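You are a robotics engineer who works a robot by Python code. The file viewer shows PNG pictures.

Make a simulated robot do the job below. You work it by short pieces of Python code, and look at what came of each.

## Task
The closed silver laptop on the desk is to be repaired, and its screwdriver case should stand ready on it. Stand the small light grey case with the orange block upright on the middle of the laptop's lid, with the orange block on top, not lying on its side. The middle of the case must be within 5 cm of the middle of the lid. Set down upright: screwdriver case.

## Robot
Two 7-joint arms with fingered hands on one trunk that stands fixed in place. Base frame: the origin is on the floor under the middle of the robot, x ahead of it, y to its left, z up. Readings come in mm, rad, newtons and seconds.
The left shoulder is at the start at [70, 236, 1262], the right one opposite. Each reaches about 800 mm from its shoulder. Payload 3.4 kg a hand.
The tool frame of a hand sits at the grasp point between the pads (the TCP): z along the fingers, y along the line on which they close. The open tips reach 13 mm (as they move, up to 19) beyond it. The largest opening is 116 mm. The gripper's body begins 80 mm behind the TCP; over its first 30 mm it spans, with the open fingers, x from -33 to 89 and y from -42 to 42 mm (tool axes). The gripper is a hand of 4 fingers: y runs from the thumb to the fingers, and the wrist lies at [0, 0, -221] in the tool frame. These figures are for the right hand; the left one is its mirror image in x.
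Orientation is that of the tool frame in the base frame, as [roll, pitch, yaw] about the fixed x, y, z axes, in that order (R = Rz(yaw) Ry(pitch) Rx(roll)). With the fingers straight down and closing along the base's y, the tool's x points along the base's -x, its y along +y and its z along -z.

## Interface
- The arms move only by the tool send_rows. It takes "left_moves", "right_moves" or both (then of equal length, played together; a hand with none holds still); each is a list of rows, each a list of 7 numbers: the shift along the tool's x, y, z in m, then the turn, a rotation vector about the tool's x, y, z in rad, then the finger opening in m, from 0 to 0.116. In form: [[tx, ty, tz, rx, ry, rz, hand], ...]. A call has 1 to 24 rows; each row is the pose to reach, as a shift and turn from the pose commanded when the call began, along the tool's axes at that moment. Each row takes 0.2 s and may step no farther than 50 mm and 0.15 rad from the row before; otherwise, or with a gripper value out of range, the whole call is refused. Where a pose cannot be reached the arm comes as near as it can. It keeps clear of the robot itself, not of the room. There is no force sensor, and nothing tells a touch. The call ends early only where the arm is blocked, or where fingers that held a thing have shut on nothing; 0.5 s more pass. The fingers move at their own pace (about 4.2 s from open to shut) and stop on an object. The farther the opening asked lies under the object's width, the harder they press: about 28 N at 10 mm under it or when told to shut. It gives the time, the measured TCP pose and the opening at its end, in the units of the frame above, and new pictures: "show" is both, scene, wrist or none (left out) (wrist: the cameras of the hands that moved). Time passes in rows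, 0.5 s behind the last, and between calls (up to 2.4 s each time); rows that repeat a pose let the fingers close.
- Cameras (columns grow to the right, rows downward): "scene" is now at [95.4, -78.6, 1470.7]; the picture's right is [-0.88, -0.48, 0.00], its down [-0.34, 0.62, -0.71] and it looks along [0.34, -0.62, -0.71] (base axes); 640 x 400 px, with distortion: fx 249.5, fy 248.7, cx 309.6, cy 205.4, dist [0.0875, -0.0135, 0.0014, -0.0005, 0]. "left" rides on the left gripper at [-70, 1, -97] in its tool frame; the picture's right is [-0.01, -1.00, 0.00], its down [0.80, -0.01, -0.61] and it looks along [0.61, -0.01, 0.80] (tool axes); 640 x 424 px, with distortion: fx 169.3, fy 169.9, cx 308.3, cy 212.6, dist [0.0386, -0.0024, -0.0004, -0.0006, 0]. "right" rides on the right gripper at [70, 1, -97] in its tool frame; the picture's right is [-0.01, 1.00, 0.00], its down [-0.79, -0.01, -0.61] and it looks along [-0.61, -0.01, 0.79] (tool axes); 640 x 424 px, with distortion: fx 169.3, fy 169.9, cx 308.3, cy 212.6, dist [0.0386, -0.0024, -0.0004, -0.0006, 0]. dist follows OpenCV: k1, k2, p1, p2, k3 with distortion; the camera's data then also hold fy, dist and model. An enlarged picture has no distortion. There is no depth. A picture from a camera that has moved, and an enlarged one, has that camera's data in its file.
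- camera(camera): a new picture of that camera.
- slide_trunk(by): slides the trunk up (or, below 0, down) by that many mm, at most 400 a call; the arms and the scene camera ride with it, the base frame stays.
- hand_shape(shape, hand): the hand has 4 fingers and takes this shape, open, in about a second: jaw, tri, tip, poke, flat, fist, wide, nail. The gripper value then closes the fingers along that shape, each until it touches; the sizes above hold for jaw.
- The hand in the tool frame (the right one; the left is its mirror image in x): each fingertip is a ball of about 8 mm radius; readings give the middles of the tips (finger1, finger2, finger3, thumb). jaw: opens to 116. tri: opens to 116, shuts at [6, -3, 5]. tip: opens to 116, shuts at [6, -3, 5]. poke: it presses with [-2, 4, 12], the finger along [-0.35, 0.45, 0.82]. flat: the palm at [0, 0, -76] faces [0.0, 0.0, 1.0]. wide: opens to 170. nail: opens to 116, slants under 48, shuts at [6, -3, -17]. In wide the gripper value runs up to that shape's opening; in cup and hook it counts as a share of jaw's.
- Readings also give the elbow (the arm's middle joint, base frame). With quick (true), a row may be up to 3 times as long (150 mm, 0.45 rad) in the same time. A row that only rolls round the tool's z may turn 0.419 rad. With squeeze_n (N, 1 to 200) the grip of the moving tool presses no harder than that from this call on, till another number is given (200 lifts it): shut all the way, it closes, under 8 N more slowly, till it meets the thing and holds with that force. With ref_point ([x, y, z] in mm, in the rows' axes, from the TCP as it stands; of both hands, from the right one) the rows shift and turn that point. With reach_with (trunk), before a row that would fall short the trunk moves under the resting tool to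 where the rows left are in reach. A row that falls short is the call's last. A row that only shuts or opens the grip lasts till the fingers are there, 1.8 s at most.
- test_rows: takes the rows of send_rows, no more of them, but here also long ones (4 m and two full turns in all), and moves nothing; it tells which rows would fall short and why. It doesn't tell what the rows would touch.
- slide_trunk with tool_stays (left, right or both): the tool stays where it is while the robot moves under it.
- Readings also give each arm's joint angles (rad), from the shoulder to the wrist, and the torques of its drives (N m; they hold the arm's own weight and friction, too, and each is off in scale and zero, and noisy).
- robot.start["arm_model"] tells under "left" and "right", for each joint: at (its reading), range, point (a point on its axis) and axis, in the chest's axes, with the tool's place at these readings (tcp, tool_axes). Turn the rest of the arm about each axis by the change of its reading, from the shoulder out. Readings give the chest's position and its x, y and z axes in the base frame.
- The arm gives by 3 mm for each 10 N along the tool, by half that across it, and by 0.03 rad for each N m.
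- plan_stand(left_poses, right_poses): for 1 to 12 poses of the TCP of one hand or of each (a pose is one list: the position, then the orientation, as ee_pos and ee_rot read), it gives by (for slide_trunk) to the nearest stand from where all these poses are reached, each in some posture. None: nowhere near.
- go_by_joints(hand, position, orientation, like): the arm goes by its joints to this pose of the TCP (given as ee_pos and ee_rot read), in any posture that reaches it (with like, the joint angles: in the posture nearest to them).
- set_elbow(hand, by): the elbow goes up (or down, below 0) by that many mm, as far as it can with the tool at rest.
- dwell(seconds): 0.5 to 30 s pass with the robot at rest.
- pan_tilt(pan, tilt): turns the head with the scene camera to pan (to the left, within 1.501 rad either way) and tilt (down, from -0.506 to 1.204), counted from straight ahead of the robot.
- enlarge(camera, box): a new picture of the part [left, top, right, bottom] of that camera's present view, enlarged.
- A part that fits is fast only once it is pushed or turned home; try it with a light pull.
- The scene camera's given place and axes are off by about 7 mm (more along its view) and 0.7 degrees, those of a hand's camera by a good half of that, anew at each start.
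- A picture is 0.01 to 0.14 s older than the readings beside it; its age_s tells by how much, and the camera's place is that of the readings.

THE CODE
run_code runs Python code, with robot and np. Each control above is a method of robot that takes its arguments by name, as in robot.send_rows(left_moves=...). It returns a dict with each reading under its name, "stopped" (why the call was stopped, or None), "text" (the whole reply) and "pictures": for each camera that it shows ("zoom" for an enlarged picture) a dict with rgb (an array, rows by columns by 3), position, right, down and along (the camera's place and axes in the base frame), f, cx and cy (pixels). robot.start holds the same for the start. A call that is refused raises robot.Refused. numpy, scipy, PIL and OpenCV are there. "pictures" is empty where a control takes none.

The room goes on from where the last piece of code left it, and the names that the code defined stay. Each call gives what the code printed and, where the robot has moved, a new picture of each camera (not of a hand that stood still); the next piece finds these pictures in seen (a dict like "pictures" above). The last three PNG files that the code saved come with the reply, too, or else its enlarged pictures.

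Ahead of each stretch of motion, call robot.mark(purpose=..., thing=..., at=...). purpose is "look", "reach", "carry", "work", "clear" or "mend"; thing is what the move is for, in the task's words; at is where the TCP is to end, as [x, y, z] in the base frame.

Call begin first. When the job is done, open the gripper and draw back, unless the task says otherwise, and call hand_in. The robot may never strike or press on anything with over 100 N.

Request:
begin()

```text
The code runs in /workdir/runs/start0.
time: 0.0
left_ee_pos: [474.5, -2.9, 1214.7]
left_ee_rot: [3.14, -0.003, -3.14]
left_gripper_width: 115.8
left_shape: jaw
left_fingertips: [[-19.2, 66.2, 4.3], [19.3, 65.2, 4.5], [18.8, -66.5, 5.7], [-19.0, -66.7, 4.4]]
left_joint angles: [1.967, 0.176, -1.548, 1.272, -1.22, 1.766, -0.435]
left_joint torques: [10.64, 2.5, 4.1, -1.64, -0.06, 0.0, 0.18]
left_elbow: [321.9, 256.3, 1366.8]
right_ee_pos: [376.8, -392.8, 1158.7]
right_ee_rot: [3.14, -0.002, 3.141]
right_gripper_width: 115.9
right_shape: jaw
right_fingertips: [[19.1, 65.9, 5.0], [-18.5, 65.9, 4.9], [-19.4, -65.7, 4.6], [19.2, -66.5, 5.6]]
right_joint angles: [0.094, 2.334, -0.136, 1.997, -0.86, 1.276, 1.796]
right_joint torques: [6.14, 7.19, 4.25, -3.27, -0.06, 0.1, -0.09]
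right_elbow: [79.8, -435.3, 1448.9]
trunk travel left (down, up): [-768.0, 172.0]
chest position: [3.7, -2.2, 1262.6]
chest axes: [[1.0, -0.0002, -0.0024], [0.0002, 1.0, 0.0013], [0.0024, -0.0013, 1.0]]
head pan, tilt: [-1.07, 0.78]
at 0 s; pictures: scene, right, left
```

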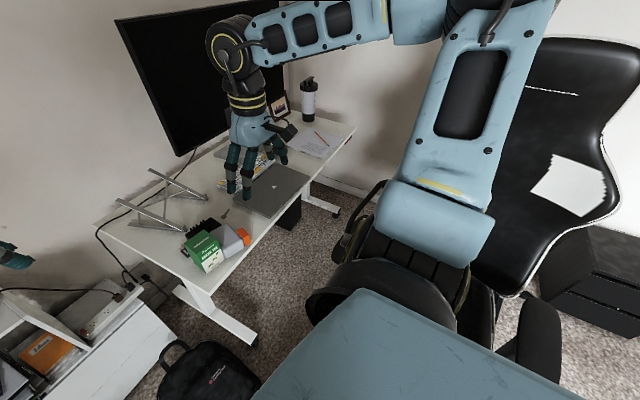

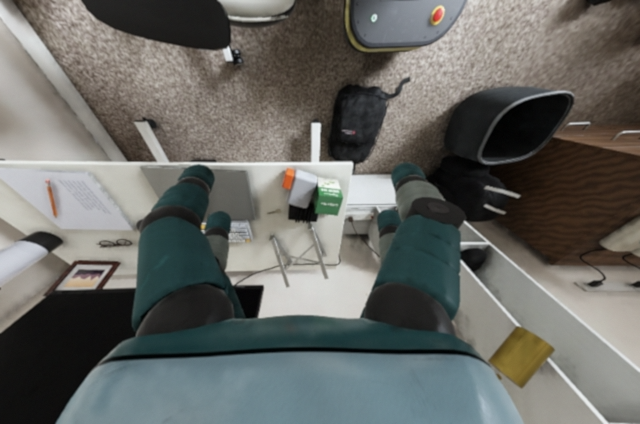

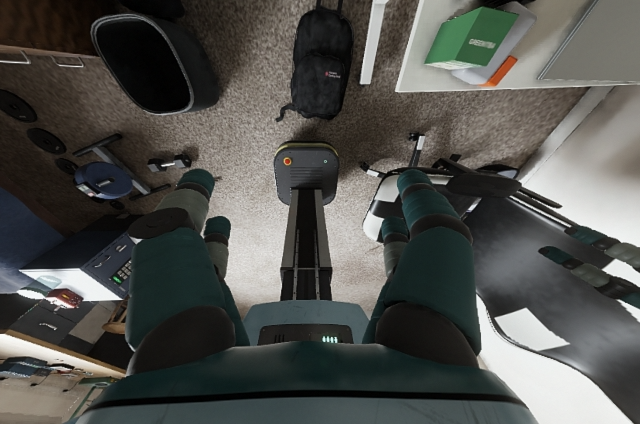

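```python
print(robot.start.keys())
for k,v in robot.start['pictures'].items():
    print(k,{a:b for a,b in v.items() if a!='rgb'})
print(robot.start['arm_model'])
from PIL import Image
z1=robot.enlarge(camera='scene',box=[170,195,290,285])
z2=robot.enlarge(camera='right',box=[260,150,370,235])
z3=robot.enlarge(camera='left',box=[400,0,560,110])
for z in (z1,z2,z3):
    print({a:b for a,b in z['pictures']['zoom'].items() if a!='rgb'}, z['pictures']['zoom']['rgb'].shape)
```

```text
dict_keys(['stopped', 'text', 'time', 'left_ee_pos', 'left_ee_rot', 'left_gripper_width', 'left_shape', 'left_fingertips', 'left_joint angles', 'left_joint torques', 'left_elbow', 'right_ee_pos', 'right_ee_rot', 'right_gripper_width', 'right_shape', 'right_fingertips', 'right_joint angles', 'right_joint torques', 'right_elbow', 'trunk travel left (down, up)', 'chest position', 'chest axes', 'head pan, tilt', 'pictures', 'arm_model'])
scene {'position': array([  95.4,  -78.6, 1470.7]), 'right': array([-0.8774, -0.4798,  0.0015]), 'down': array([-0.3392,  0.6182, -0.7091]), 'along': array([ 0.3393, -0.6226, -0.7052]), 'f': 249.5, 'cx': 309.6, 'cy': 205.4, 'fy': 248.7, 'dist': array([ 0.0875, -0.0135,  0.0014, -0.0005,  0.    ]), 'model': 'radial', 'age_s': 0.042}
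right {'position': array([ 308.4, -393.4, 1253.6]), 'right': array([9.6e-03, 1.0e+00, 7.0e-04]), 'down': array([ 0.7959, -0.0081,  0.6054]), 'along': array([ 0.6054, -0.0052, -0.7959]), 'f': 169.3, 'cx': 308.3, 'cy': 212.6, 'fy': 169.9, 'dist': array([ 0.0386, -0.0024, -0.0004, -0.0006,  0.    ]), 'model': 'radial', 'age_s': 0.044}
left {'position': array([ 544.2,   -1.6, 1313. ]), 'right': array([ 8.6e-03, -1.0e+00,  1.0e-04]), 'down': array([-0.7941, -0.0067,  0.6078]), 'along': array([-0.6077, -0.0052, -0.7942]), 'f': 169.3, 'cx': 308.3, 'cy': 212.6, 'fy': 169.9, 'dist': array([ 0.0386, -0.0024, -0.0004, -0.0006,  0.    ]), 'model': 'radial', 'age_s': 0.03}
{'left': {'at': [1.96734, 0.17558, -1.54881, 1.27287, -1.22033, 1.76697, -0.43424], 'range': [[-1.15192, 2.96706], [-0.40143, 2.56563], [-2.56563, 2.56563], [0.03491, 2.51327], [-2.86234, 2.86234], [-2.00713, 2.00713], [-3.00197, 3.00197]], 'point': [[67.0, 170.9, 0.0], [67.0, 237.8, -0.1], [141.4, 252.2, 31.3], [319.5, 257.5, 107.0], [383.1, 184.2, 136.0], [468.1, 0.6, 176.8], [468.3, 0.5, 121.8]], 'axis': [[0.0, -1.0, 0.0013], [-0.3884, 0.0012, 0.9215], [-0.9073, -0.1752, -0.3822], [0.3919, -0.0229, -0.9197], [-0.412, 0.8895, -0.1977], [0.9071, 0.4208, 0.0026], [-0.0036, 0.0016, 1.0]], 'slides': [False, False, False, False, False, False, False], 'tcp': [468.9, 0.3, -44.7], 'tool_axes': [[-1.0, 0.0, -0.0036], [0.0, 1.0, -0.0016], [0.0036, -0.0016, -1.0]]}, 'right': {'at': [0.09407, 2.33351, -0.13648, 1.99683, -0.86027, 1.27653, 1.79542], 'range': [[-1.15192, 2.96706], [-0.40143, 2.56563], [-2.56563, 2.56563], [0.03491, 2.51327], [-2.86234, 2.86234], [-2.00713, 2.00713], [-3.00197, 3.00197]], 'point': [[67.0, -167.5, 0.5], [67.0, -234.4, 0.6], [61.5, -293.6, 57.1], [77.3, -434.6, 188.9], [178.1, -433.9, 179.0], [370.9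, -389.9, 119.8], [371.1, -390.0, 64.8]], 'axis': [[0.0, -1.0, 0.0013], [-0.9953, -0.0001, -0.0964], [-0.0666, -0.722, 0.6887], [0.0664, 0.6855, 0.7251], [0.9341, 0.2128, -0.2867], [-0.2226, 0.9749, -0.0017], [0.0038, -0.0009, -1.0]], 'slides': [False, False, False, False, False, False, False], 'tcp': [371.7, -390.1, -101.6], 'tool_axes': [[-1.0, 0.0, -0.0038], [0.0001, 1.0, -0.0009], [0.0038, -0.0009, -1.0]]}}
{'position': array([  95.4,  -78.6, 1470.7]), 'right': array([-0.8774, -0.4798,  0.0015]), 'down': array([-0.3392,  0.6182, -0.7091]), 'along': array([ 0.3393, -0.6226, -0.7052]), 'f': 1107.3, 'cx': 664.9, 'cy': 46.1, 'age_s': 0.042} (397, 640, 3)
{'position': array([ 308.4, -393.4, 1253.6]), 'right': array([9.6e-03, 1.0e+00, 7.0e-04]), 'down': array([ 0.7959, -0.0081,  0.6054]), 'along': array([ 0.6054, -0.0052, -0.7959]), 'f': 847.4, 'cx': 286.8, 'cy': 310.5, 'age_s': 0.044} (422, 640, 3)
{'position': array([ 544.2,   -1.6, 1313. ]), 'right': array([ 8.6e-03, -1.0e+00,  1.0e-04]), 'down': array([-0.7941, -0.0067,  0.6078]), 'along': array([-0.6077, -0.0052, -0.7942]), 'f': 680.9, 'cx': -326.9, 'cy': 805.1, 'age_s': 0.03} (422, 640, 3)
at 0 s; pictures: 002_zoom.png, 003_zoom.png, 004_zoom.png
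```

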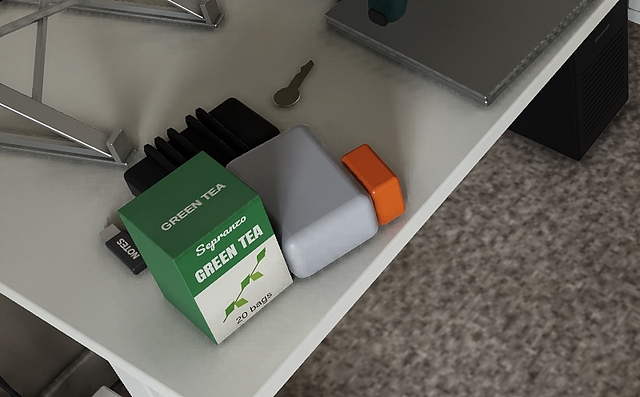

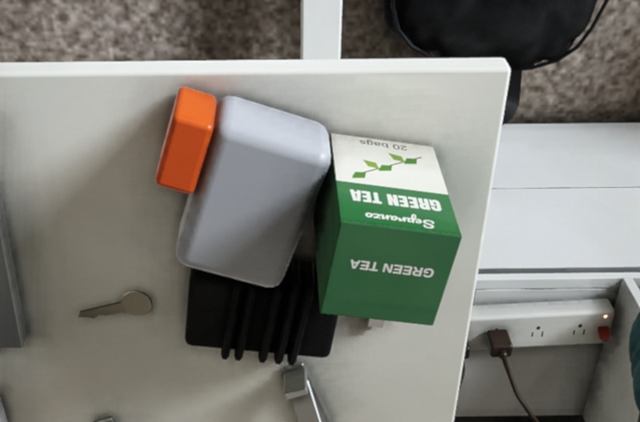

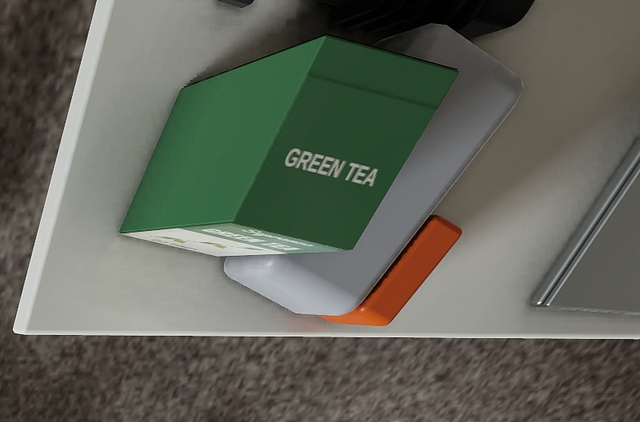

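```python
Z={}
Z['s1']=z1['pictures']['zoom'];Z['r1']=z2['pictures']['zoom'];Z['l1']=z3['pictures']['zoom']
def zoom(name,cam,box):
    z=robot.enlarge(camera=cam,box=box)['pictures']['zoom'];Z[name]=z
    print(name,z['rgb'].shape,z['f'],z['cx'],z['cy'])
    return z
zoom('s2','scene',[190,210,270,270])
zoom('r2','right',[272,160,342,220])
zoom('s3','scene',[200,130,350,230])
```

```text
s2 (397, 640, 3) 1657.3 840.0 -29.6
r2 (422, 640, 3) 1199.9 328.9 369.9
s3 (397, 640, 3) 993.5 454.1 298.8
at 0 s; pictures: 005_zoom.png, 006_zoom.png, 007_zoom.png
```

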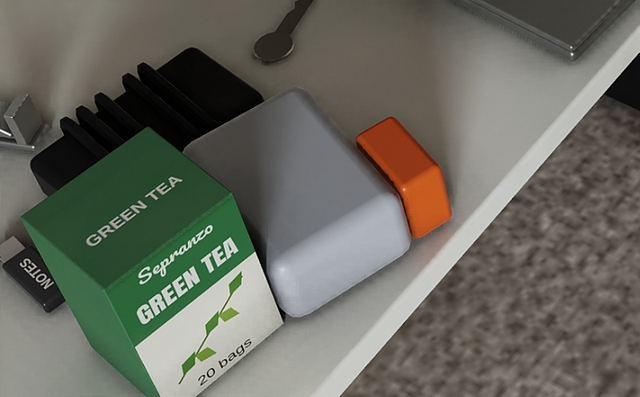

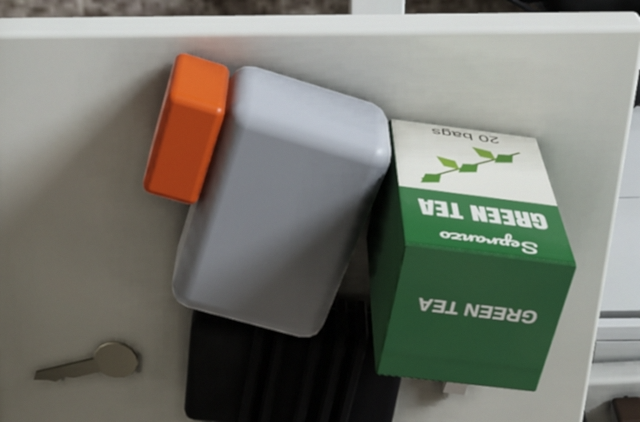

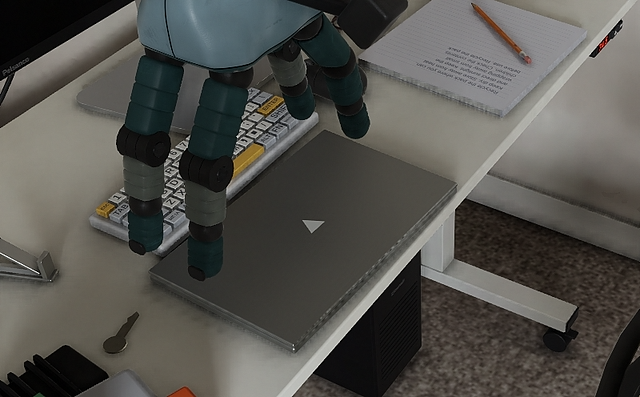

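```python
import cv2
from scipy.spatial.transform import Rotation as Rot
np.set_printoptions(precision=3,suppress=True)
def ray(p,uv):
    if 'dist' in p and p['dist'] is not None:
        K=np.array([[p['f'],0,p['cx']],[0,p.get('fy',p['f']),p['cy']],[0,0,1]])
        x,y=cv2.undistortPoints(np.array([[uv]],float),K,np.array(p['dist']))[0,0]
    else:
        x=(uv[0]-p['cx'])/p['f'];y=(uv[1]-p['cy'])/p.get('fy',p['f'])
    d=p['along']+x*p['right']+y*p['down']
    return np.array(p['position']),d/np.linalg.norm(d)
def proj(p,X):
    X=np.atleast_2d(X)-p['position']
    c=np.stack([X@p['right'],X@p['down'],X@p['along']],1)
    K=np.array([[p['f'],0,p['cx']],[0,p.get('fy',p['f']),p['cy']],[0,0,1]])
    return cv2.projectPoints(c,np.zeros(3),np.zeros(3),K,np.array(p.get('dist',np.zeros(5)),float))[0][:,0]
def tri(obs):
    A=np.zeros((3,3));b=np.zeros(3);rs=[]
    for k,uv in obs.items():
        o,d=ray(Z[k],uv);M=np.eye(3)-np.outer(d,d);A+=M;b+=M@o;rs.append((o,M))
    X=np.linalg.solve(A,b)
    return X,np.array([np.linalg.norm(M@(X-o)) for o,M in rs])
def onz(k,uv,z):
    o,d=ray(Z[k],uv);return o+d*(z-o[2])/d[2]
P={'tea ft+y':dict(s1=(170,257),r1=(461,237),l1=(235,223)),
'tea ft-y':dict(s1=(259,195),r1=(341,222),l1=(355,249)),
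'tea rt-y':dict(s1=(203,152),r1=(320,313),l1=(459,70)),
'tea rt+y':dict(s1=(118,210),r1=(432,324),l1=(326,35)),
'tea fb+y':dict(s1=(219,343),r1=(433,147),l1=(120,233)),
'tea fb-y':dict(s1=(293,282),r1=(331,133)),
'desk corner':dict(r1=(510,70),l1=(18,330)),
'lap corner':dict(s1=(487,100),l1=(540,303)),
'key':dict(s1=(286,97),r1=(137,303)),
'keytip':dict(s1=(312,61),r1=(79,315)),
'orange top rear -y':dict(s2=(393,119),r2=(146,188),l1=(460,229)),
'orange top rear +y':dict(s2=(358,138),r2=(192,202),l1=(436,216)),
'orange top front -y':dict(s2=(439,170),r2=(171,103),l1=(388,322)),
'orange top front +y':dict(s2=(405,191),r2=(220,113)),
'orange bot front -y':dict(s2=(451,217),r2=(179,55)),
'grey top rear -y':dict(s2=(298,90),r2=(176,298),l1=(521,86)),
'grey top rear +y':dict(s2=(185,150),r2=(316,335),l1=(440,26)),
'grey top front +y':dict(s2=(280,267),r2=(379,153),l1=(268,264)),
}
for k,o in P.items(): print(k,*tri(o))
```

```text
tea ft+y [ 573.652 -293.144  851.074] [10.606  9.067  2.306]
tea ft-y [ 562.996 -361.949  848.895] [8.528 7.716 1.026]
tea rt-y [ 629.115 -373.038  845.538] [8.118 7.075 1.242]
tea rt+y [ 639.577 -304.257  846.141] [9.238 8.092 1.538]
tea fb+y [ 574.389 -293.61   738.193] [10.802  9.552  3.086]
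tea fb-y [ 564.411 -362.471  738.011] [10.192 10.192]
desk corner [ 520.04  -249.226  717.891] [0.119 0.119]
lap corner [ 539.876 -572.045  759.104] [1.973 1.973]
key [ 714.319 -512.628  723.983] [9.564 9.564]
keytip [ 727.797 -561.202  720.788] [9.23 9.23]
orange top rear -y [ 575.267 -473.514  779.449] [9.332 8.675 1.02 ]
orange top rear +y [ 581.125 -452.968  781.898] [9.552 8.676 1.25 ]
orange top front -y [ 530.646 -457.035  783.115] [8.65  7.566 1.938]
orange top front +y [ 539.95  -438.831  778.457] [8.521 8.521]
orange bot front -y [ 531.029 -458.294  739.556] [10.094 10.094]
grey top rear -y [ 635.607 -465.691  777.56 ] [9.44  8.375 1.298]
grey top rear +y [ 654.712 -400.345  783.741] [8.629 8.497 0.5  ]
grey top front +y [ 559.082 -368.83   780.55 ] [11.011  9.456  3.185]
at 0 s; pictures: none, as the robot has not moved
```

```python
for k,n in (('scene','s0'),('right','r0'),('left','l0')): Z[n]=robot.start['pictures'][k]
zoom('r3','right',[125,145,275,250])
zoom('l3','left',[500,0,640,100])
zoom('r4','right',[0,140,160,300])
```

```text
r3 (422, 640, 3) 687.4 744.5 271.3
l3 (422, 640, 3) 755.0 -733.8 874.5
r4 (422, 640, 3) 464.2 844.3 191.6
at 0 s; pictures: 008_zoom.png, 009_zoom.png, 010_zoom.png
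```

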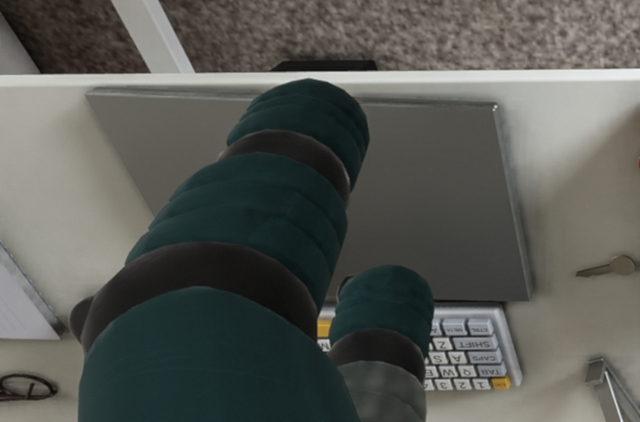

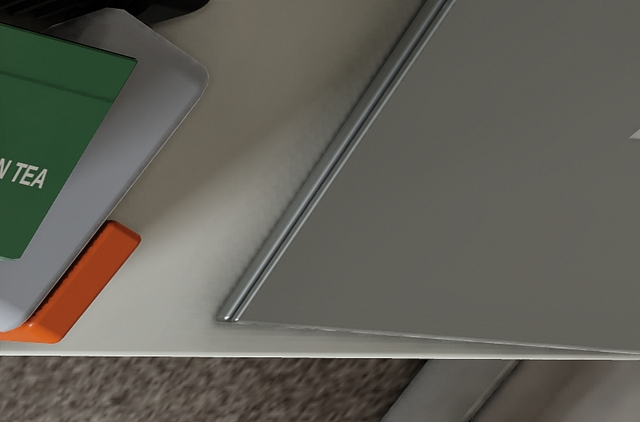

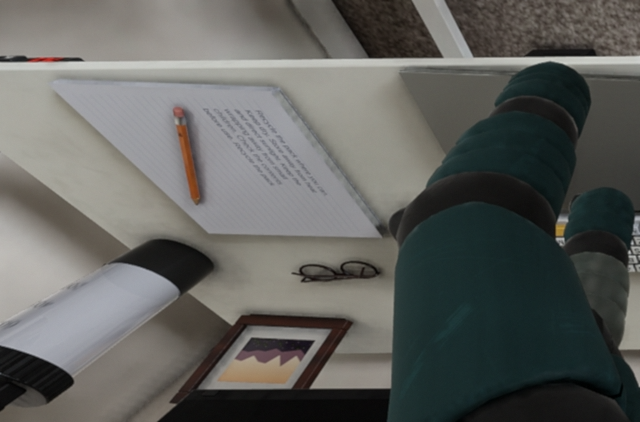

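```python
zoom('l4','left',[350,120,640,424])
zoom('s4','scene',[400,0,640,400])
zoom('s5','scene',[190,10,330,210])
```

```text
l4 (422, 640, 3) 245.1 194.0 131.7
s4 (397, 640, 3) 260.0 309.2 203.9
s5 (397, 640, 3) 514.0 419.7 387.3
at 0 s; pictures: 011_zoom.png, 012_zoom.png, 013_zoom.png
```

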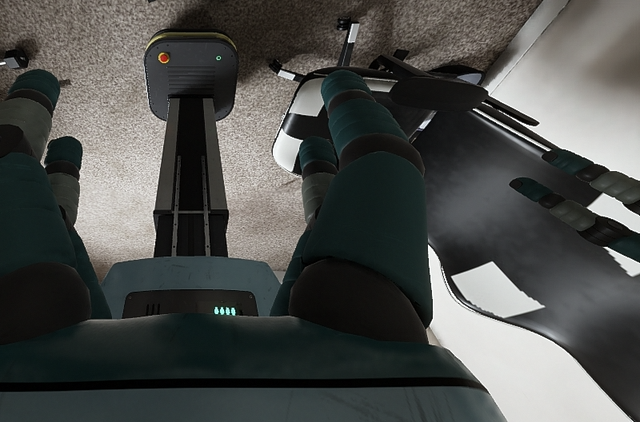

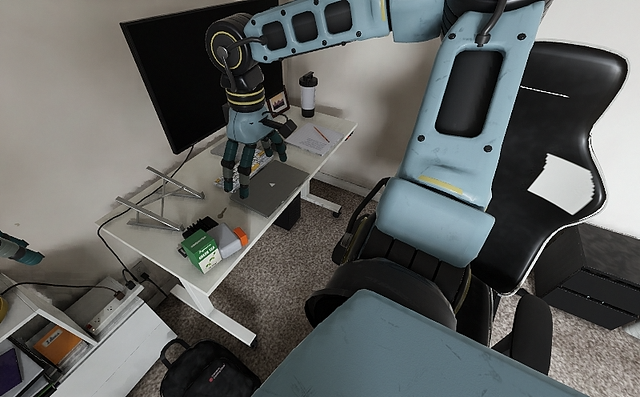

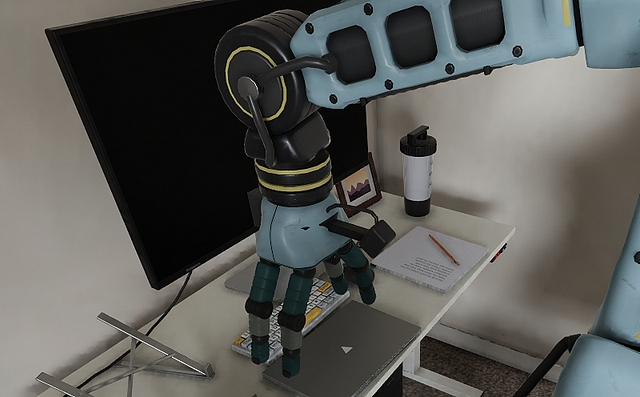

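```python
S=robot.start
def pose(r,h='right'): return np.array(r[h+'_ee_pos'],float),Rot.from_euler('xyz',r[h+'_ee_rot']).as_matrix()
p0,R0=pose(S)
tips=np.array(S['right_fingertips'])@R0.T+p0
print(tips); print(proj(Z['s3'],tips)); print(proj(Z['l4'],tips))
im=Z['s3']['rgb'].copy(); im=cv2.resize(im,None,fx=2,fy=2,interpolation=cv2.INTER_CUBIC)
for t,u in zip(tips,proj(Z['s3'],tips)):
    r=8*Z['s3']['f']/((t-Z['s3']['position'])@Z['s3']['along'])
    cv2.circle(im,(int(u[0]*2),int(u[1]*2)),int(2*r),(255,0,0),1)
Image.fromarray(im).save('a.png')
zoom('l5','left',[525,215,620,290])
im=Z['l5']['rgb'].copy(); im=cv2.resize(im,None,fx=2,fy=2,interpolation=cv2.INTER_CUBIC)
for t,u in zip(tips,proj(Z['l5'],tips)):
    r=8*Z['l5']['f']/((t-Z['l5']['position'])@Z['l5']['along'])
    cv2.circle(im,(int(u[0]*2),int(u[1]*2)),int(2*r),(255,0,0),1)
Image.fromarray(im).save('b.png')
for k,o in {'lap f+y':dict(s3=(294,346),r3=(495,107),l3=(237,319)),'lap r+y':dict(s3=(151,269),r3=(528,300)),'lap f-y':dict(s3=(457,183),r3=(86,94)),'logo':dict(s3=(311,234),l3=(631,138))}.items(): print(k,*tri(o))
for z in (735,745,755):
    print(z,[onz('s3',u,z).round() for u in [(294,346),(151,269),(325,130),(457,183),(312,225)]])
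    print(z,[onz('r3',u,z).round() for u in [(495,107),(528,300),(86,94)]])
```

```text
[[ 357.729 -326.881 1153.843]
 [ 395.329 -326.903 1153.868]
 [ 396.152 -458.504 1153.957]
 [ 357.549 -459.28  1153.033]]
[[216.874 260.965]
 [154.889 235.496]
 [308.99  100.311]
 [367.687 119.964]]
[[522.606 186.038]
 [557.38  158.254]
 [704.714 158.557]
 [654.277 186.258]]
l5 (422, 640, 3) 1010.6 -1148.6 -14.3
lap f+y [ 538.428 -585.141  750.015] [10.181 10.347  0.222]
lap r+y [ 749.5   -610.455  732.362] [8.924 8.924]
lap f-y [ 487.76  -818.224  820.499] [9.378 9.378]
logo [ 615.994 -712.335  767.258] [0.029 0.029]
735 [array([ 558., -592.,  735.]), array([ 759., -610.,  735.]), array([ 738., -915.,  735.]), array([ 540., -901.,  735.]), array([ 648., -755.,  735.])]
735 [array([ 535., -595.,  735.]), array([ 736., -609.,  735.]), array([ 521., -917.,  735.])]
745 [array([ 552., -585.,  745.]), array([ 750., -603.,  745.]), array([ 729., -904.,  745.]), array([ 534., -890.,  745.]), array([ 640., -746.,  745.])]
745 [array([ 531., -591.,  745.]), array([ 728., -605.,  745.]), array([ 517., -906.,  745.])]
755 [array([ 545., -578.,  755.]), array([ 741., -596.,  755.]), array([ 721., -893.,  755.]), array([ 528., -879.,  755.]), array([ 633., -736.,  755.])]
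755 [array([ 527., -587.,  755.]), array([ 720., -601.,  755.]), array([ 513., -896.,  755.])]
at 0 s; pictures: a.png, b.png
```

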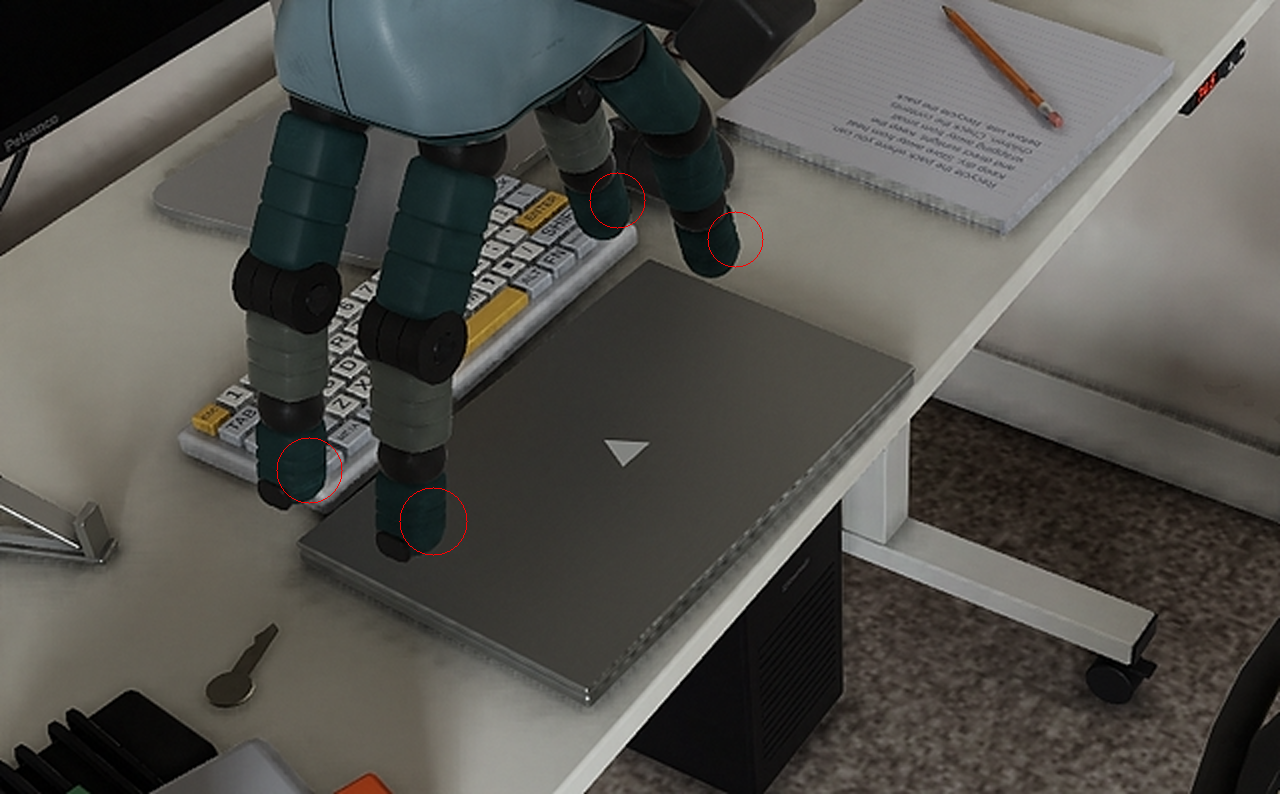

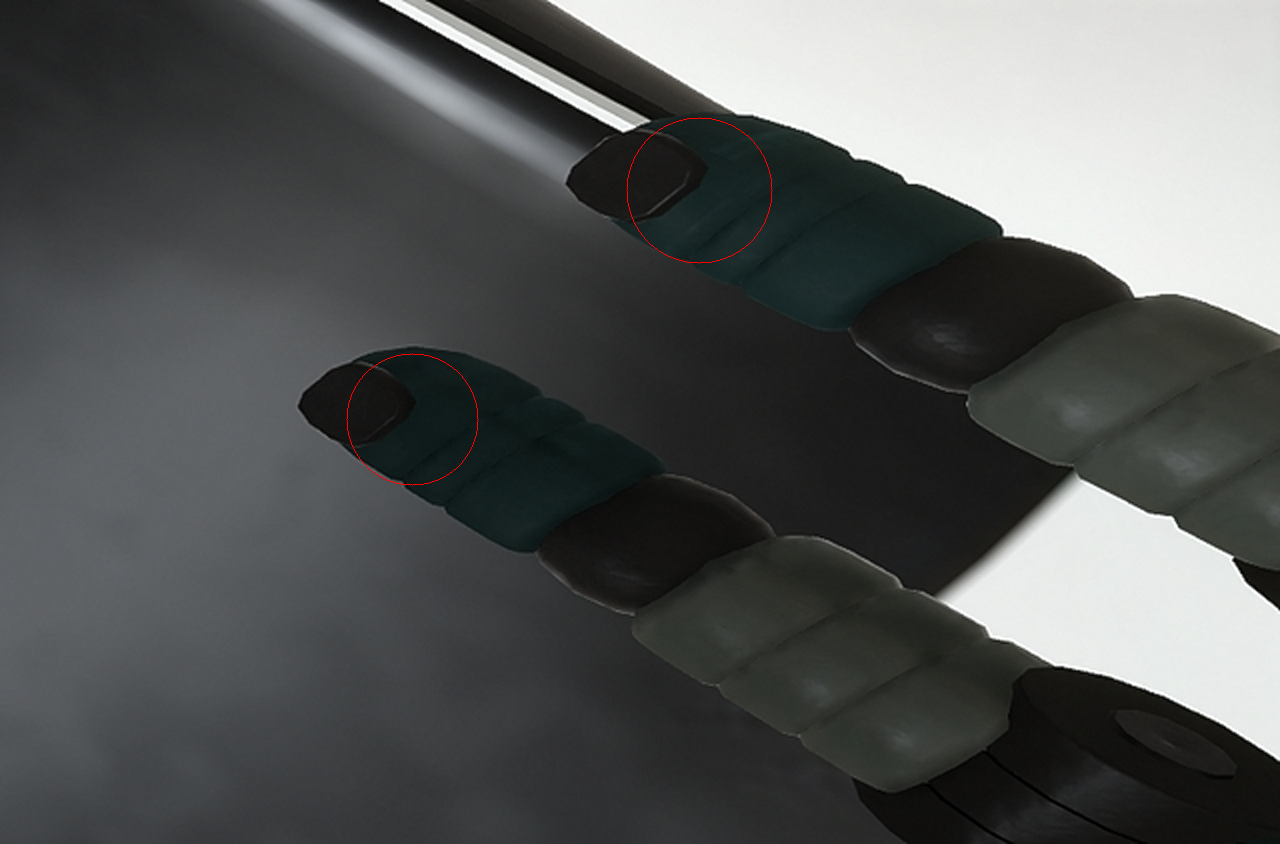

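```python
def over(k,pts,fn,rad=8,s=2):
    im=cv2.resize(Z[k]['rgb'].copy(),None,fx=s,fy=s,interpolation=cv2.INTER_CUBIC)
    for t in pts:
        d=t-Z[k]['position'];L=np.linalg.norm(d);d/=L
        a=np.cross(d,[0.3,0.2,1]);a/=np.linalg.norm(a);b=np.cross(d,a)
        th=np.linspace(0,2*np.pi,60)
        c=t+rad*(np.outer(np.cos(th),a)+np.outer(np.sin(th),b))
        u=(proj(Z[k],c)+.5)*s-.5
        cv2.polylines(im,[u.round().astype(np.int32)],True,(255,0,0),1)
    Image.fromarray(im).save(fn)
zoom('r5','right',[160,140,460,270])
over('r5',tips,'a.png')
pl,Rl=pose(S,'left')
tl=np.array(S['left_fingertips'])@Rl.T+pl
zoom('l6','left',[160,140,460,270])
over('l6',tl,'b.png')
```

```text
r5 (422, 640, 3) 371.1 316.0 227.4
l6 (422, 640, 3) 371.1 316.0 227.4
at 0 s; pictures: a.png, b.png
```

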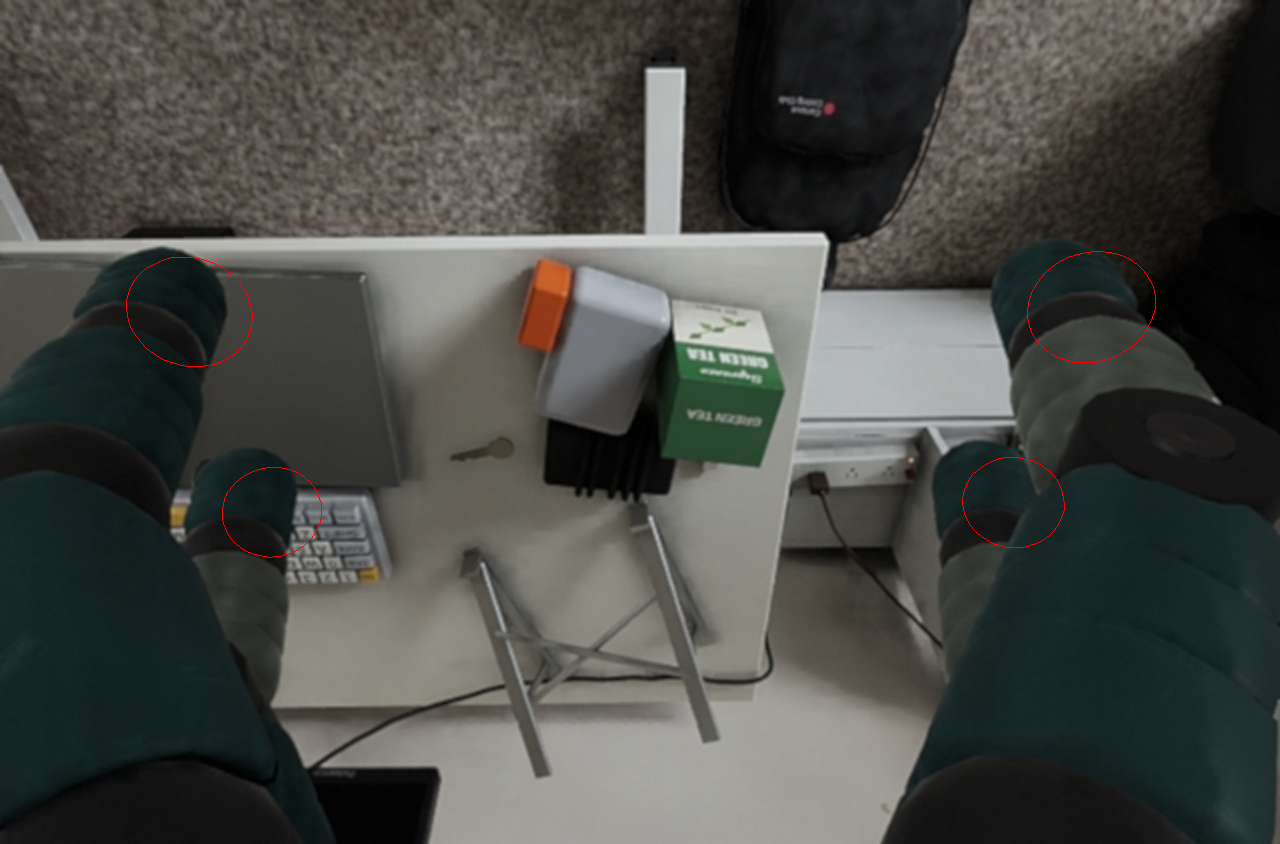

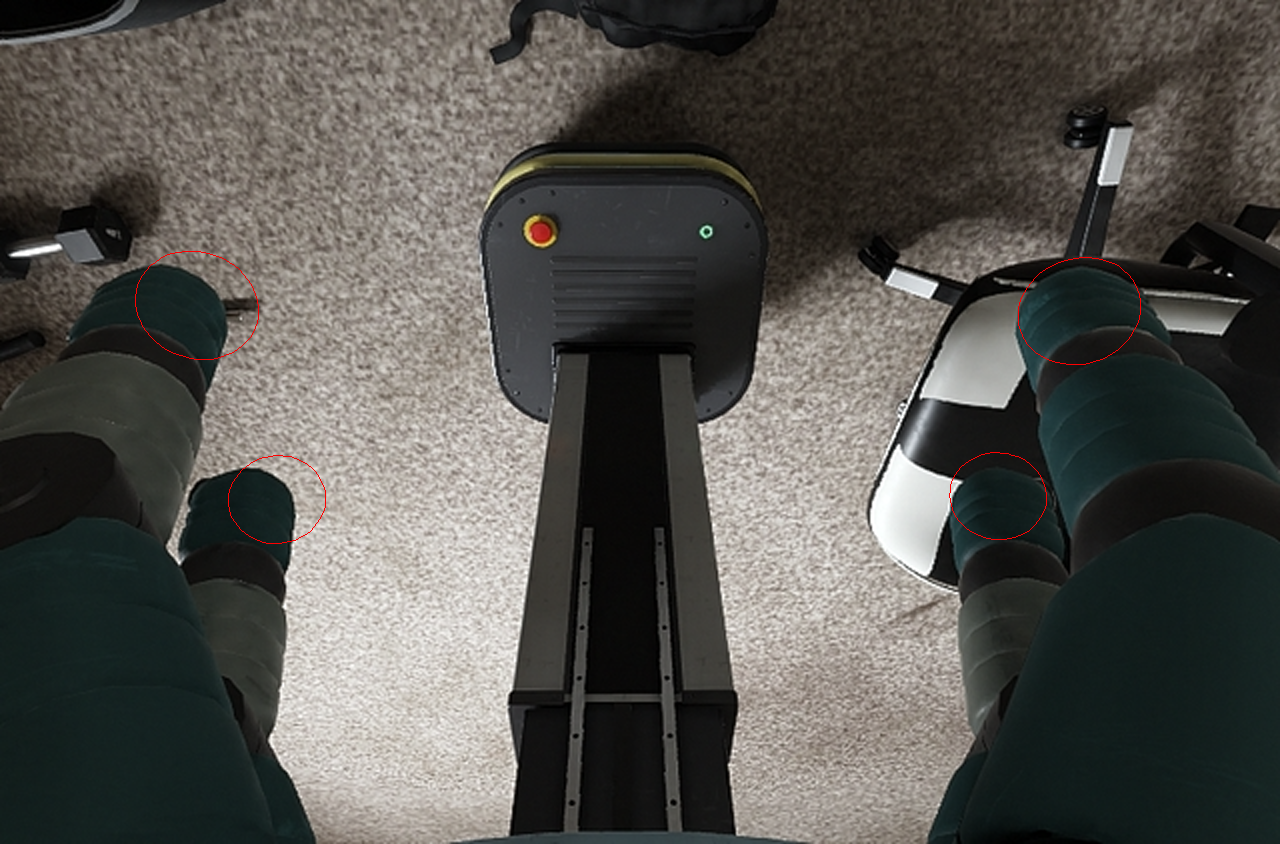

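```python
from scipy.optimize import least_squares
def corr(p,c):
    q=dict(p);A=np.stack([p['right'],p['down'],p['along']],1)
    q['position']=p['position']+A@c[:3];B=A@Rot.from_rotvec(c[3:]).as_matrix()
    q['right'],q['down'],q['along']=B.T
    return q
P2={k:v for k,v in P.items() if k.startswith('tea') or k.startswith('key') or k=='desk corner'}
P2.update({'lap f+y':dict(s3=(294,346),r3=(495,107),l3=(237,319)),'lap r+y':dict(s3=(151,269),r3=(528,300)),'lap f-y':dict(s3=(457,183),r3=(86,94)),
 'pencil tip':dict(s3=(471,2),r4=(198,205)),'pencil eraser':dict(s3=(528,60),r4=(178,110)),'pad f+y':dict(s3=(502,110),r4=(273,93)),'pad f-y':dict(s3=(587,30),r4=(52,81)),'pad r+y':dict(s3=(360,59),r4=(381,237))})
known=[]
for t,u in zip(tips,[(205.5,262),(145.5,236),(301.5,105.5),(355,124)]): known.append(('s3',t,np.array(u),1.2))
for t,u,s in zip(tips,proj(Z['r5'],tips),[(-36,-11),(-30,-15),(-27,-17),(-26,-9)]): known.append(('r5',t,u+np.array(s)/2,1.5))
for t,u,s in zip(tl,proj(Z['l6'],tl),[(-33,14),(-33,14),(1,15),(-2,10)]): known.append(('l6',t,u+np.array(s)/2,2))
ci={'s':0,'r':1,'l':2}
def bundle(P2,known,levels=[]):
    names=list(P2);X0=np.array([tri(P2[n])[0] for n in names])
    def res(v):
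        C=v[:18].reshape(3,6);X=v[18:].reshape(-1,3);r=[]
        cc={k:corr(Z[k],C[ci[k[0]]]) for k in Z}
        for n,x in zip(names,X):
            for k,uv in P2[n].items(): r+=list((proj(cc[k],x)[0]-uv)/1.5)
        for k,t,u,s in known:
            o,d=ray(cc[k],u);r+=list(np.cross(d,t-o)/s)
        r+=list(C[0]/[4,4,7,.008,.008,.008])+list(C[1]/[3,3,4,.006,.006,.006])+list(C[2]/[3,3,4,.006,.006,.006])
        for a,b,dz,s in levels: r.append((X[names.index(a),2]-X[names.index(b),2]-dz)/s)
        return np.array(r)
    s=least_squares(res,np.r_[np.zeros(18),X0.ravel()],x_scale=np.r_[np.tile([1,1,1,.002,.002,.002],3),np.ones(X0.size)])
    cov=np.linalg.inv(s.jac.T@s.jac);sd=np.sqrt(np.diag(cov))
    print('cost',s.cost);print(s.x[:18].reshape(3,6))
    for n,x,e in zip(names,s.x[18:].reshape(-1,3),sd[18:].reshape(-1,3)):print(n,x.round(1),e.round(1))
    return s.x[:18].reshape(3,6)
lev=[('lap f+y','lap r+y',0,1),('lap f+y','lap f-y',0,1),('key','tea fb+y',2,1),('key','tea fb-y',2,1),('pad f+y','pad f-y',0,1),('pad f+y','pad r+y',0,1)]
C=bundle(P2,known,lev)
def cam(k): return corr(Z[k],C[ci[k[0]]])
def tri2(obs):
    A=np.zeros((3,3));b=np.zeros(3);rs=[]
    for k,uv in obs.items():
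        o,d=ray(cam(k),uv);M=np.eye(3)-np.outer(d,d);A+=M;b+=M@o;rs.append((o,M))
    X=np.linalg.solve(A,b)
    return X.round(1),np.array([np.linalg.norm(M@(X-o)) for o,M in rs]).round(1)
def onz2(k,uv,z):
    o,d=ray(cam(k),uv);return (o+d*(z-o[2])/d[2]).round(1)
for k,o in P.items():
    if k not in P2: print(k,*tri2(o))
```

```text
cost 19.672800593185194
[[  4.927  -1.58  -11.771  -0.      0.007  -0.015]
 [  3.368   1.506  -1.111  -0.01    0.008   0.003]
 [  2.789  -2.311   4.428  -0.001  -0.001   0.007]]
tea ft+y [ 568.4 -290.2  856.9] [1.9 1.4 2.8]
tea ft-y [ 558.2 -358.5  855.1] [2.  1.5 2.9]
tea rt-y [ 622.4 -368.7  853.5] [2.3 1.6 3.1]
tea rt+y [ 632.9 -300.7  853.8] [2.2 1.6 2.9]
tea fb+y [ 569.1 -290.9  745. ] [2.2 1.7 3.8]
tea fb-y [ 558.2 -358.4  745. ] [2.4 1.8 3.9]
desk corner [ 518.8 -244.8  737.4] [2.1 1.7 3.9]
key [ 695.1 -500.8  746.9] [3.3 2.6 3.9]
keytip [ 706.5 -546.7  746.1] [5.8 3.7 7.2]
lap f+y [ 533.7 -580.3  756.6] [2.6 3.1 5. ]
lap r+y [ 727.9 -594.2  756.7] [4.5 3.5 5.1]
lap f-y [ 519.2 -886.8  756.6] [3.1 6.3 5.1]
pencil tip [  694.  -1243.8   773.8] [22.8 47.6 27.5]
pencil eraser [  552.1 -1139.3   778.4] [10.5 27.8 17.8]
pad f+y [  542.8 -1046.7   756.6] [ 7.8 18.  13.7]
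pad f-y [  526.8 -1283.9   756.6] [ 7.5 23.9 13.7]
pad r+y [  767.3 -1060.2   756.6] [12.9 18.2 13.8]
lap corner [ 534.9 -581.9  750.8] [1.5 1.5]
orange top rear -y [ 569.8 -468.9  786.6] [0.6 0.4 0.2]
orange top rear +y [ 575.5 -448.4  789.2] [0.2 0.3 0.2]
orange top front -y [ 526.1 -453.2  789. ] [1.4 2.2 0.9]
orange top front +y [ 533.  -433.9  787.5] [1. 1.]
orange bot front -y [ 525.6 -454.   746.1] [0.1 0.1]
grey top rear -y [ 628.5 -460.1  786.5] [0.3 0.5 0.2]
grey top rear +y [ 647.1 -395.4  793. ] [1.1 0.9 1.5]
grey top front +y [ 554.2 -365.5  786.9] [1.4 0.5 1.5]
at 0 s; pictures: none, as the robot has not moved
```

```python
def bright(k,fn,g=0.5,s=2):
    im=(255*(Z[k]['rgb']/255.)**g).astype(np.uint8)
    Image.fromarray(cv2.resize(im,None,fx=s,fy=s,interpolation=cv2.INTER_CUBIC)).save(fn)
zoom('s6','scene',[182,212,238,250]);bright('s6','a.png')
zoom('r6','right',[282,192,332,226]);bright('r6','b.png')
zoom('l7','left',[470,0,550,45]);bright('l7','c.png')
```

```text
s6 (397, 640, 3) 2616.2 1346.0 -67.5
r6 (422, 640, 3) 2115.6 335.7 255.8
l7 (422, 640, 3) 1495.4 -1334.5 1764.1
at 0 s; pictures: a.png, b.png, c.png
```

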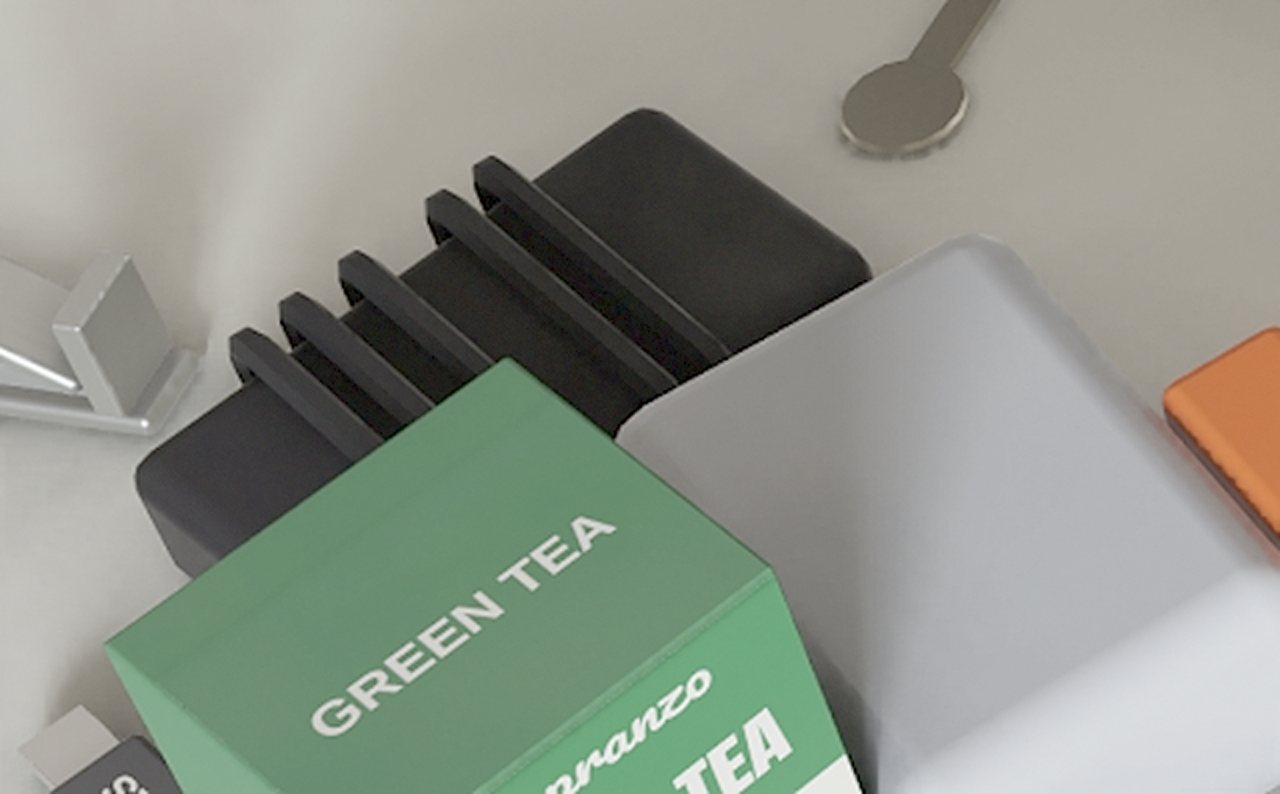

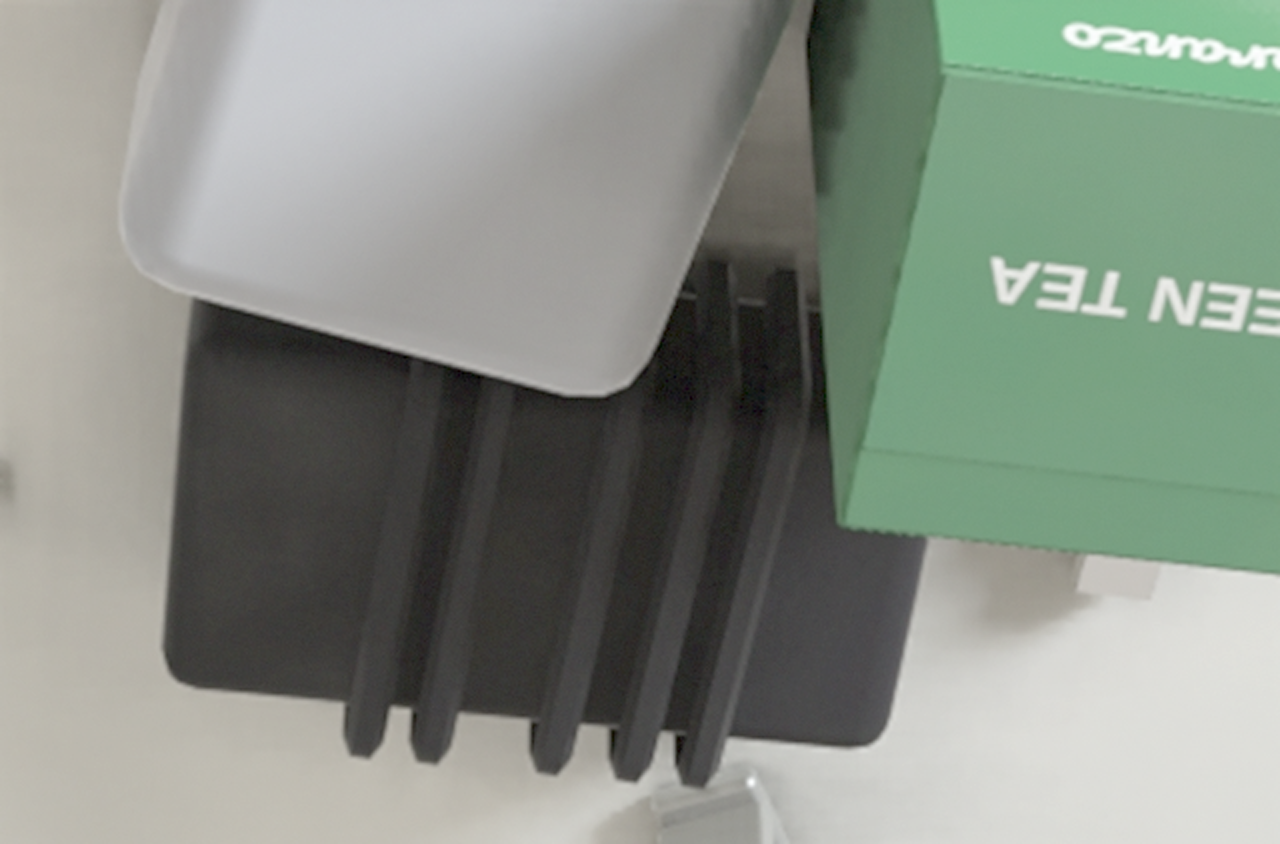

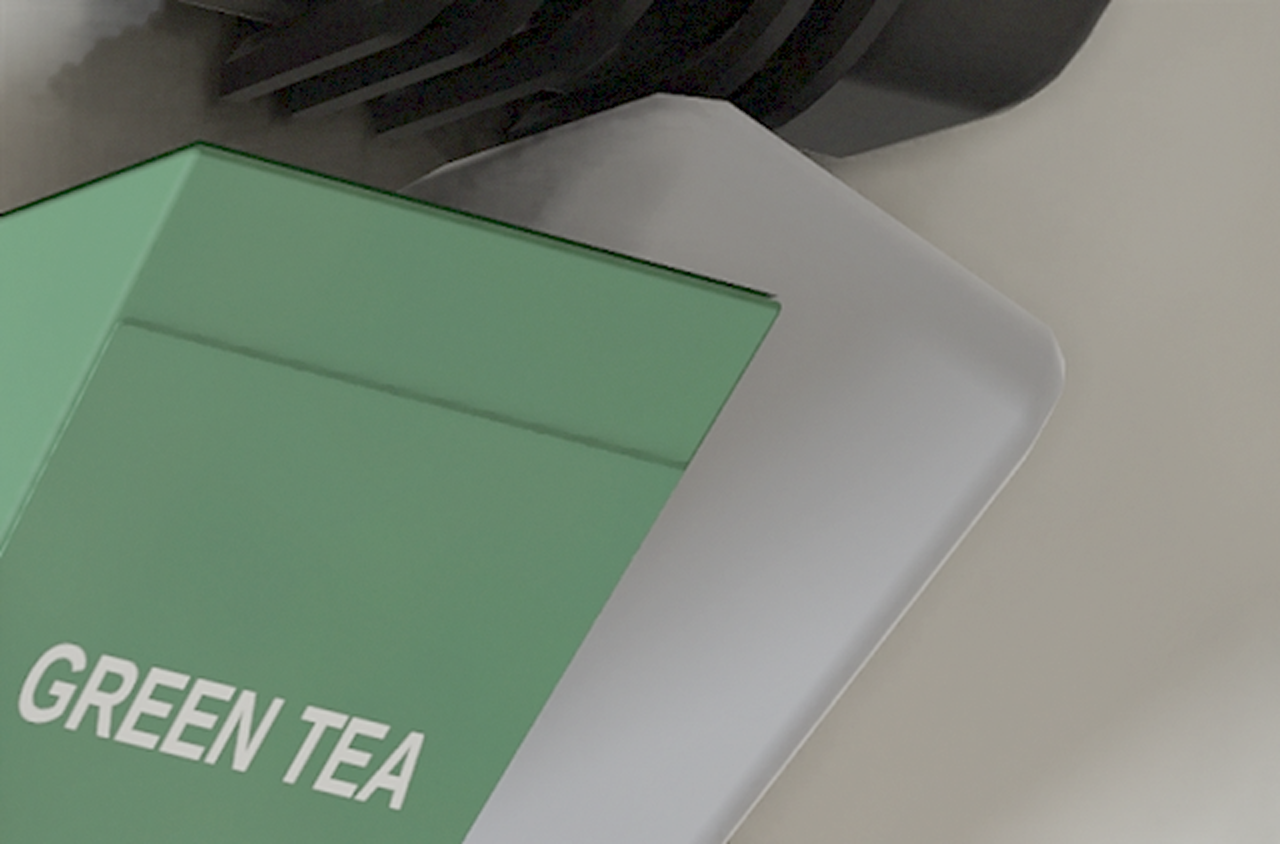

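```python
h=lambda *u:(u[0]/2,u[1]/2)
for a,b in zip([(487,160),(440,194),(353,255),(294,296),(243,331),(645,110),(140,470)],[(364,750),(430,757),(550,768),(630,775),(696,780),(172,678),(880,738)]):
    print(tri2(dict(s6=h(*a),r6=h(*b))))
print('rib foot',tri2(dict(r6=h(790,272),l7=h(222,100))),tri2(dict(r6=h(722,265),l7=h(295,117))))
print('brick front -y foot',onz2('l7',h(840,157),745),'top',onz2('s6',h(868,268),770),onz2('r6',h(192,350),770))
print('rib front top',[onz2('r6',h(*u),775) for u in [(425,390),(495,395),(622,410),(705,415),(785,420)]])
# silhouettes
sil={'r2':[(250,66),(300,80),(370,102),(388,120),(391,160),(370,215),(345,275),(322,328),(305,338),(250,324),(190,308),(173,292),(178,250),(186,218)],
's2':[(200,137),(240,114),(285,89),(305,89),(330,120),(350,146),(408,250),(380,272),(340,295),(300,316),(284,314)],
'l7':[h(*u) for u in [(450,163),(560,126),(660,95),(730,102),(850,185),(1040,318),(1064,370),(1030,455),(900,620),(740,825)]],
'l1':[(225,272),(245,288),(290,311),(320,315),(450,186)],
'r6':[h(*u) for u in [(120,215),(140,270),(300,325),(560,393),(610,395),(650,360),(720,180),(150,40)]],
's6':[h(*u) for u in [(640,410),(800,320),(950,240),(1010,250),(1100,345)]]}
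osil={'r2':[(180,54),(225,66),(165,100),(152,150),(144,185),(165,198),(190,204)],'s2':[(360,135),(390,117),(415,140),(440,168),(448,195),(451,218),(435,230),(415,238)],'l1':[(438,215),(460,227),(440,258),(410,297),(388,323),(355,324),(330,321)]}
def casefr(v):
    a=v[3];return np.array(v[:3]),np.array([[np.cos(a),np.sin(a),0],[np.sin(a),-np.cos(a),0],[0,0,-1]]).T  # cols: long, up(orange), down
def sdf(X,c,A,hs,r):
    q=np.abs((X-c)@A)-(np.array(hs)-r)
    return np.linalg.norm(np.maximum(q,0),axis=-1)+np.minimum(q.max(-1),0)-r
def raymin(o,d,c,A,hs,r):
    t=(c-o)@d+np.linspace(-80,80,641)
    return sdf(o+t[:,None]*d,c,A,hs,r).min()
def fitbox(sil,v0,zd=744,camf=None):
    rays=[ray((camf or cam)(k),u) for k in sil for u in sil[k]]
    def res(v):
        c,A=casefr(v)
        return np.r_[[raymin(o,d,c,A,v[4:7],v[7]) for o,d in rays],(v[2]-v[6]-zd)/3]
    s=least_squares(res,v0,x_scale=[1,1,1,.02,1,1,1,1]);print(s.x,np.degrees(s.x[3]),'rms',np.sqrt(np.mean(s.fun**2)));return s.x
vg=fitbox(sil,[591,-413,768,-.32,54,38,25,9])
vo=fitbox(osil,[551,-451,768,-.32,25,11,22,3],747)
```

```text
(array([ 721.4, -434.3,  780.9]), array([0.1, 0.1]))
(array([ 723.1, -424.6,  780.5]), array([0.2, 0.2]))
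(array([ 725.5, -406.9,  780.5]), array([0.2, 0.2]))
(array([ 726.9, -395. ,  780.7]), array([0.1, 0.1]))
(array([ 728.5, -385.1,  780.4]), array([0., 0.]))
(array([ 716.4, -463.4,  769.4]), array([0.3, 0.3]))
(array([ 725.6, -357.4,  774.4]), array([0.1, 0.1]))
rib foot (array([ 658.2, -370.5,  748.3]), array([0.5, 0.5])) (array([ 656.7, -380.4,  748.6]), array([0.5, 0.5]))
brick front -y foot [ 653.8 -454.3  745. ] top [ 654.1 -454.6  770. ] [ 656.  -455.7  770. ]
rib front top [array([ 659.8, -422.9,  775. ]), array([ 660.8, -413.1,  775. ]), array([ 663.6, -395.3,  775. ]), array([ 664.7, -383.6,  775. ]), array([ 665.7, -372.2,  775. ])]
[ 589.982 -410.724  769.315   -0.34    55.382   37.301   25.272   10.42 ] -19.458502960578333 rms 0.511171560768166
[ 550.214 -450.559  768.31    -0.325   25.253   11.992   21.905    3.276] -18.612842708064175 rms 0.3698091749890939
at 0 s; pictures: none, as the robot has not moved
```

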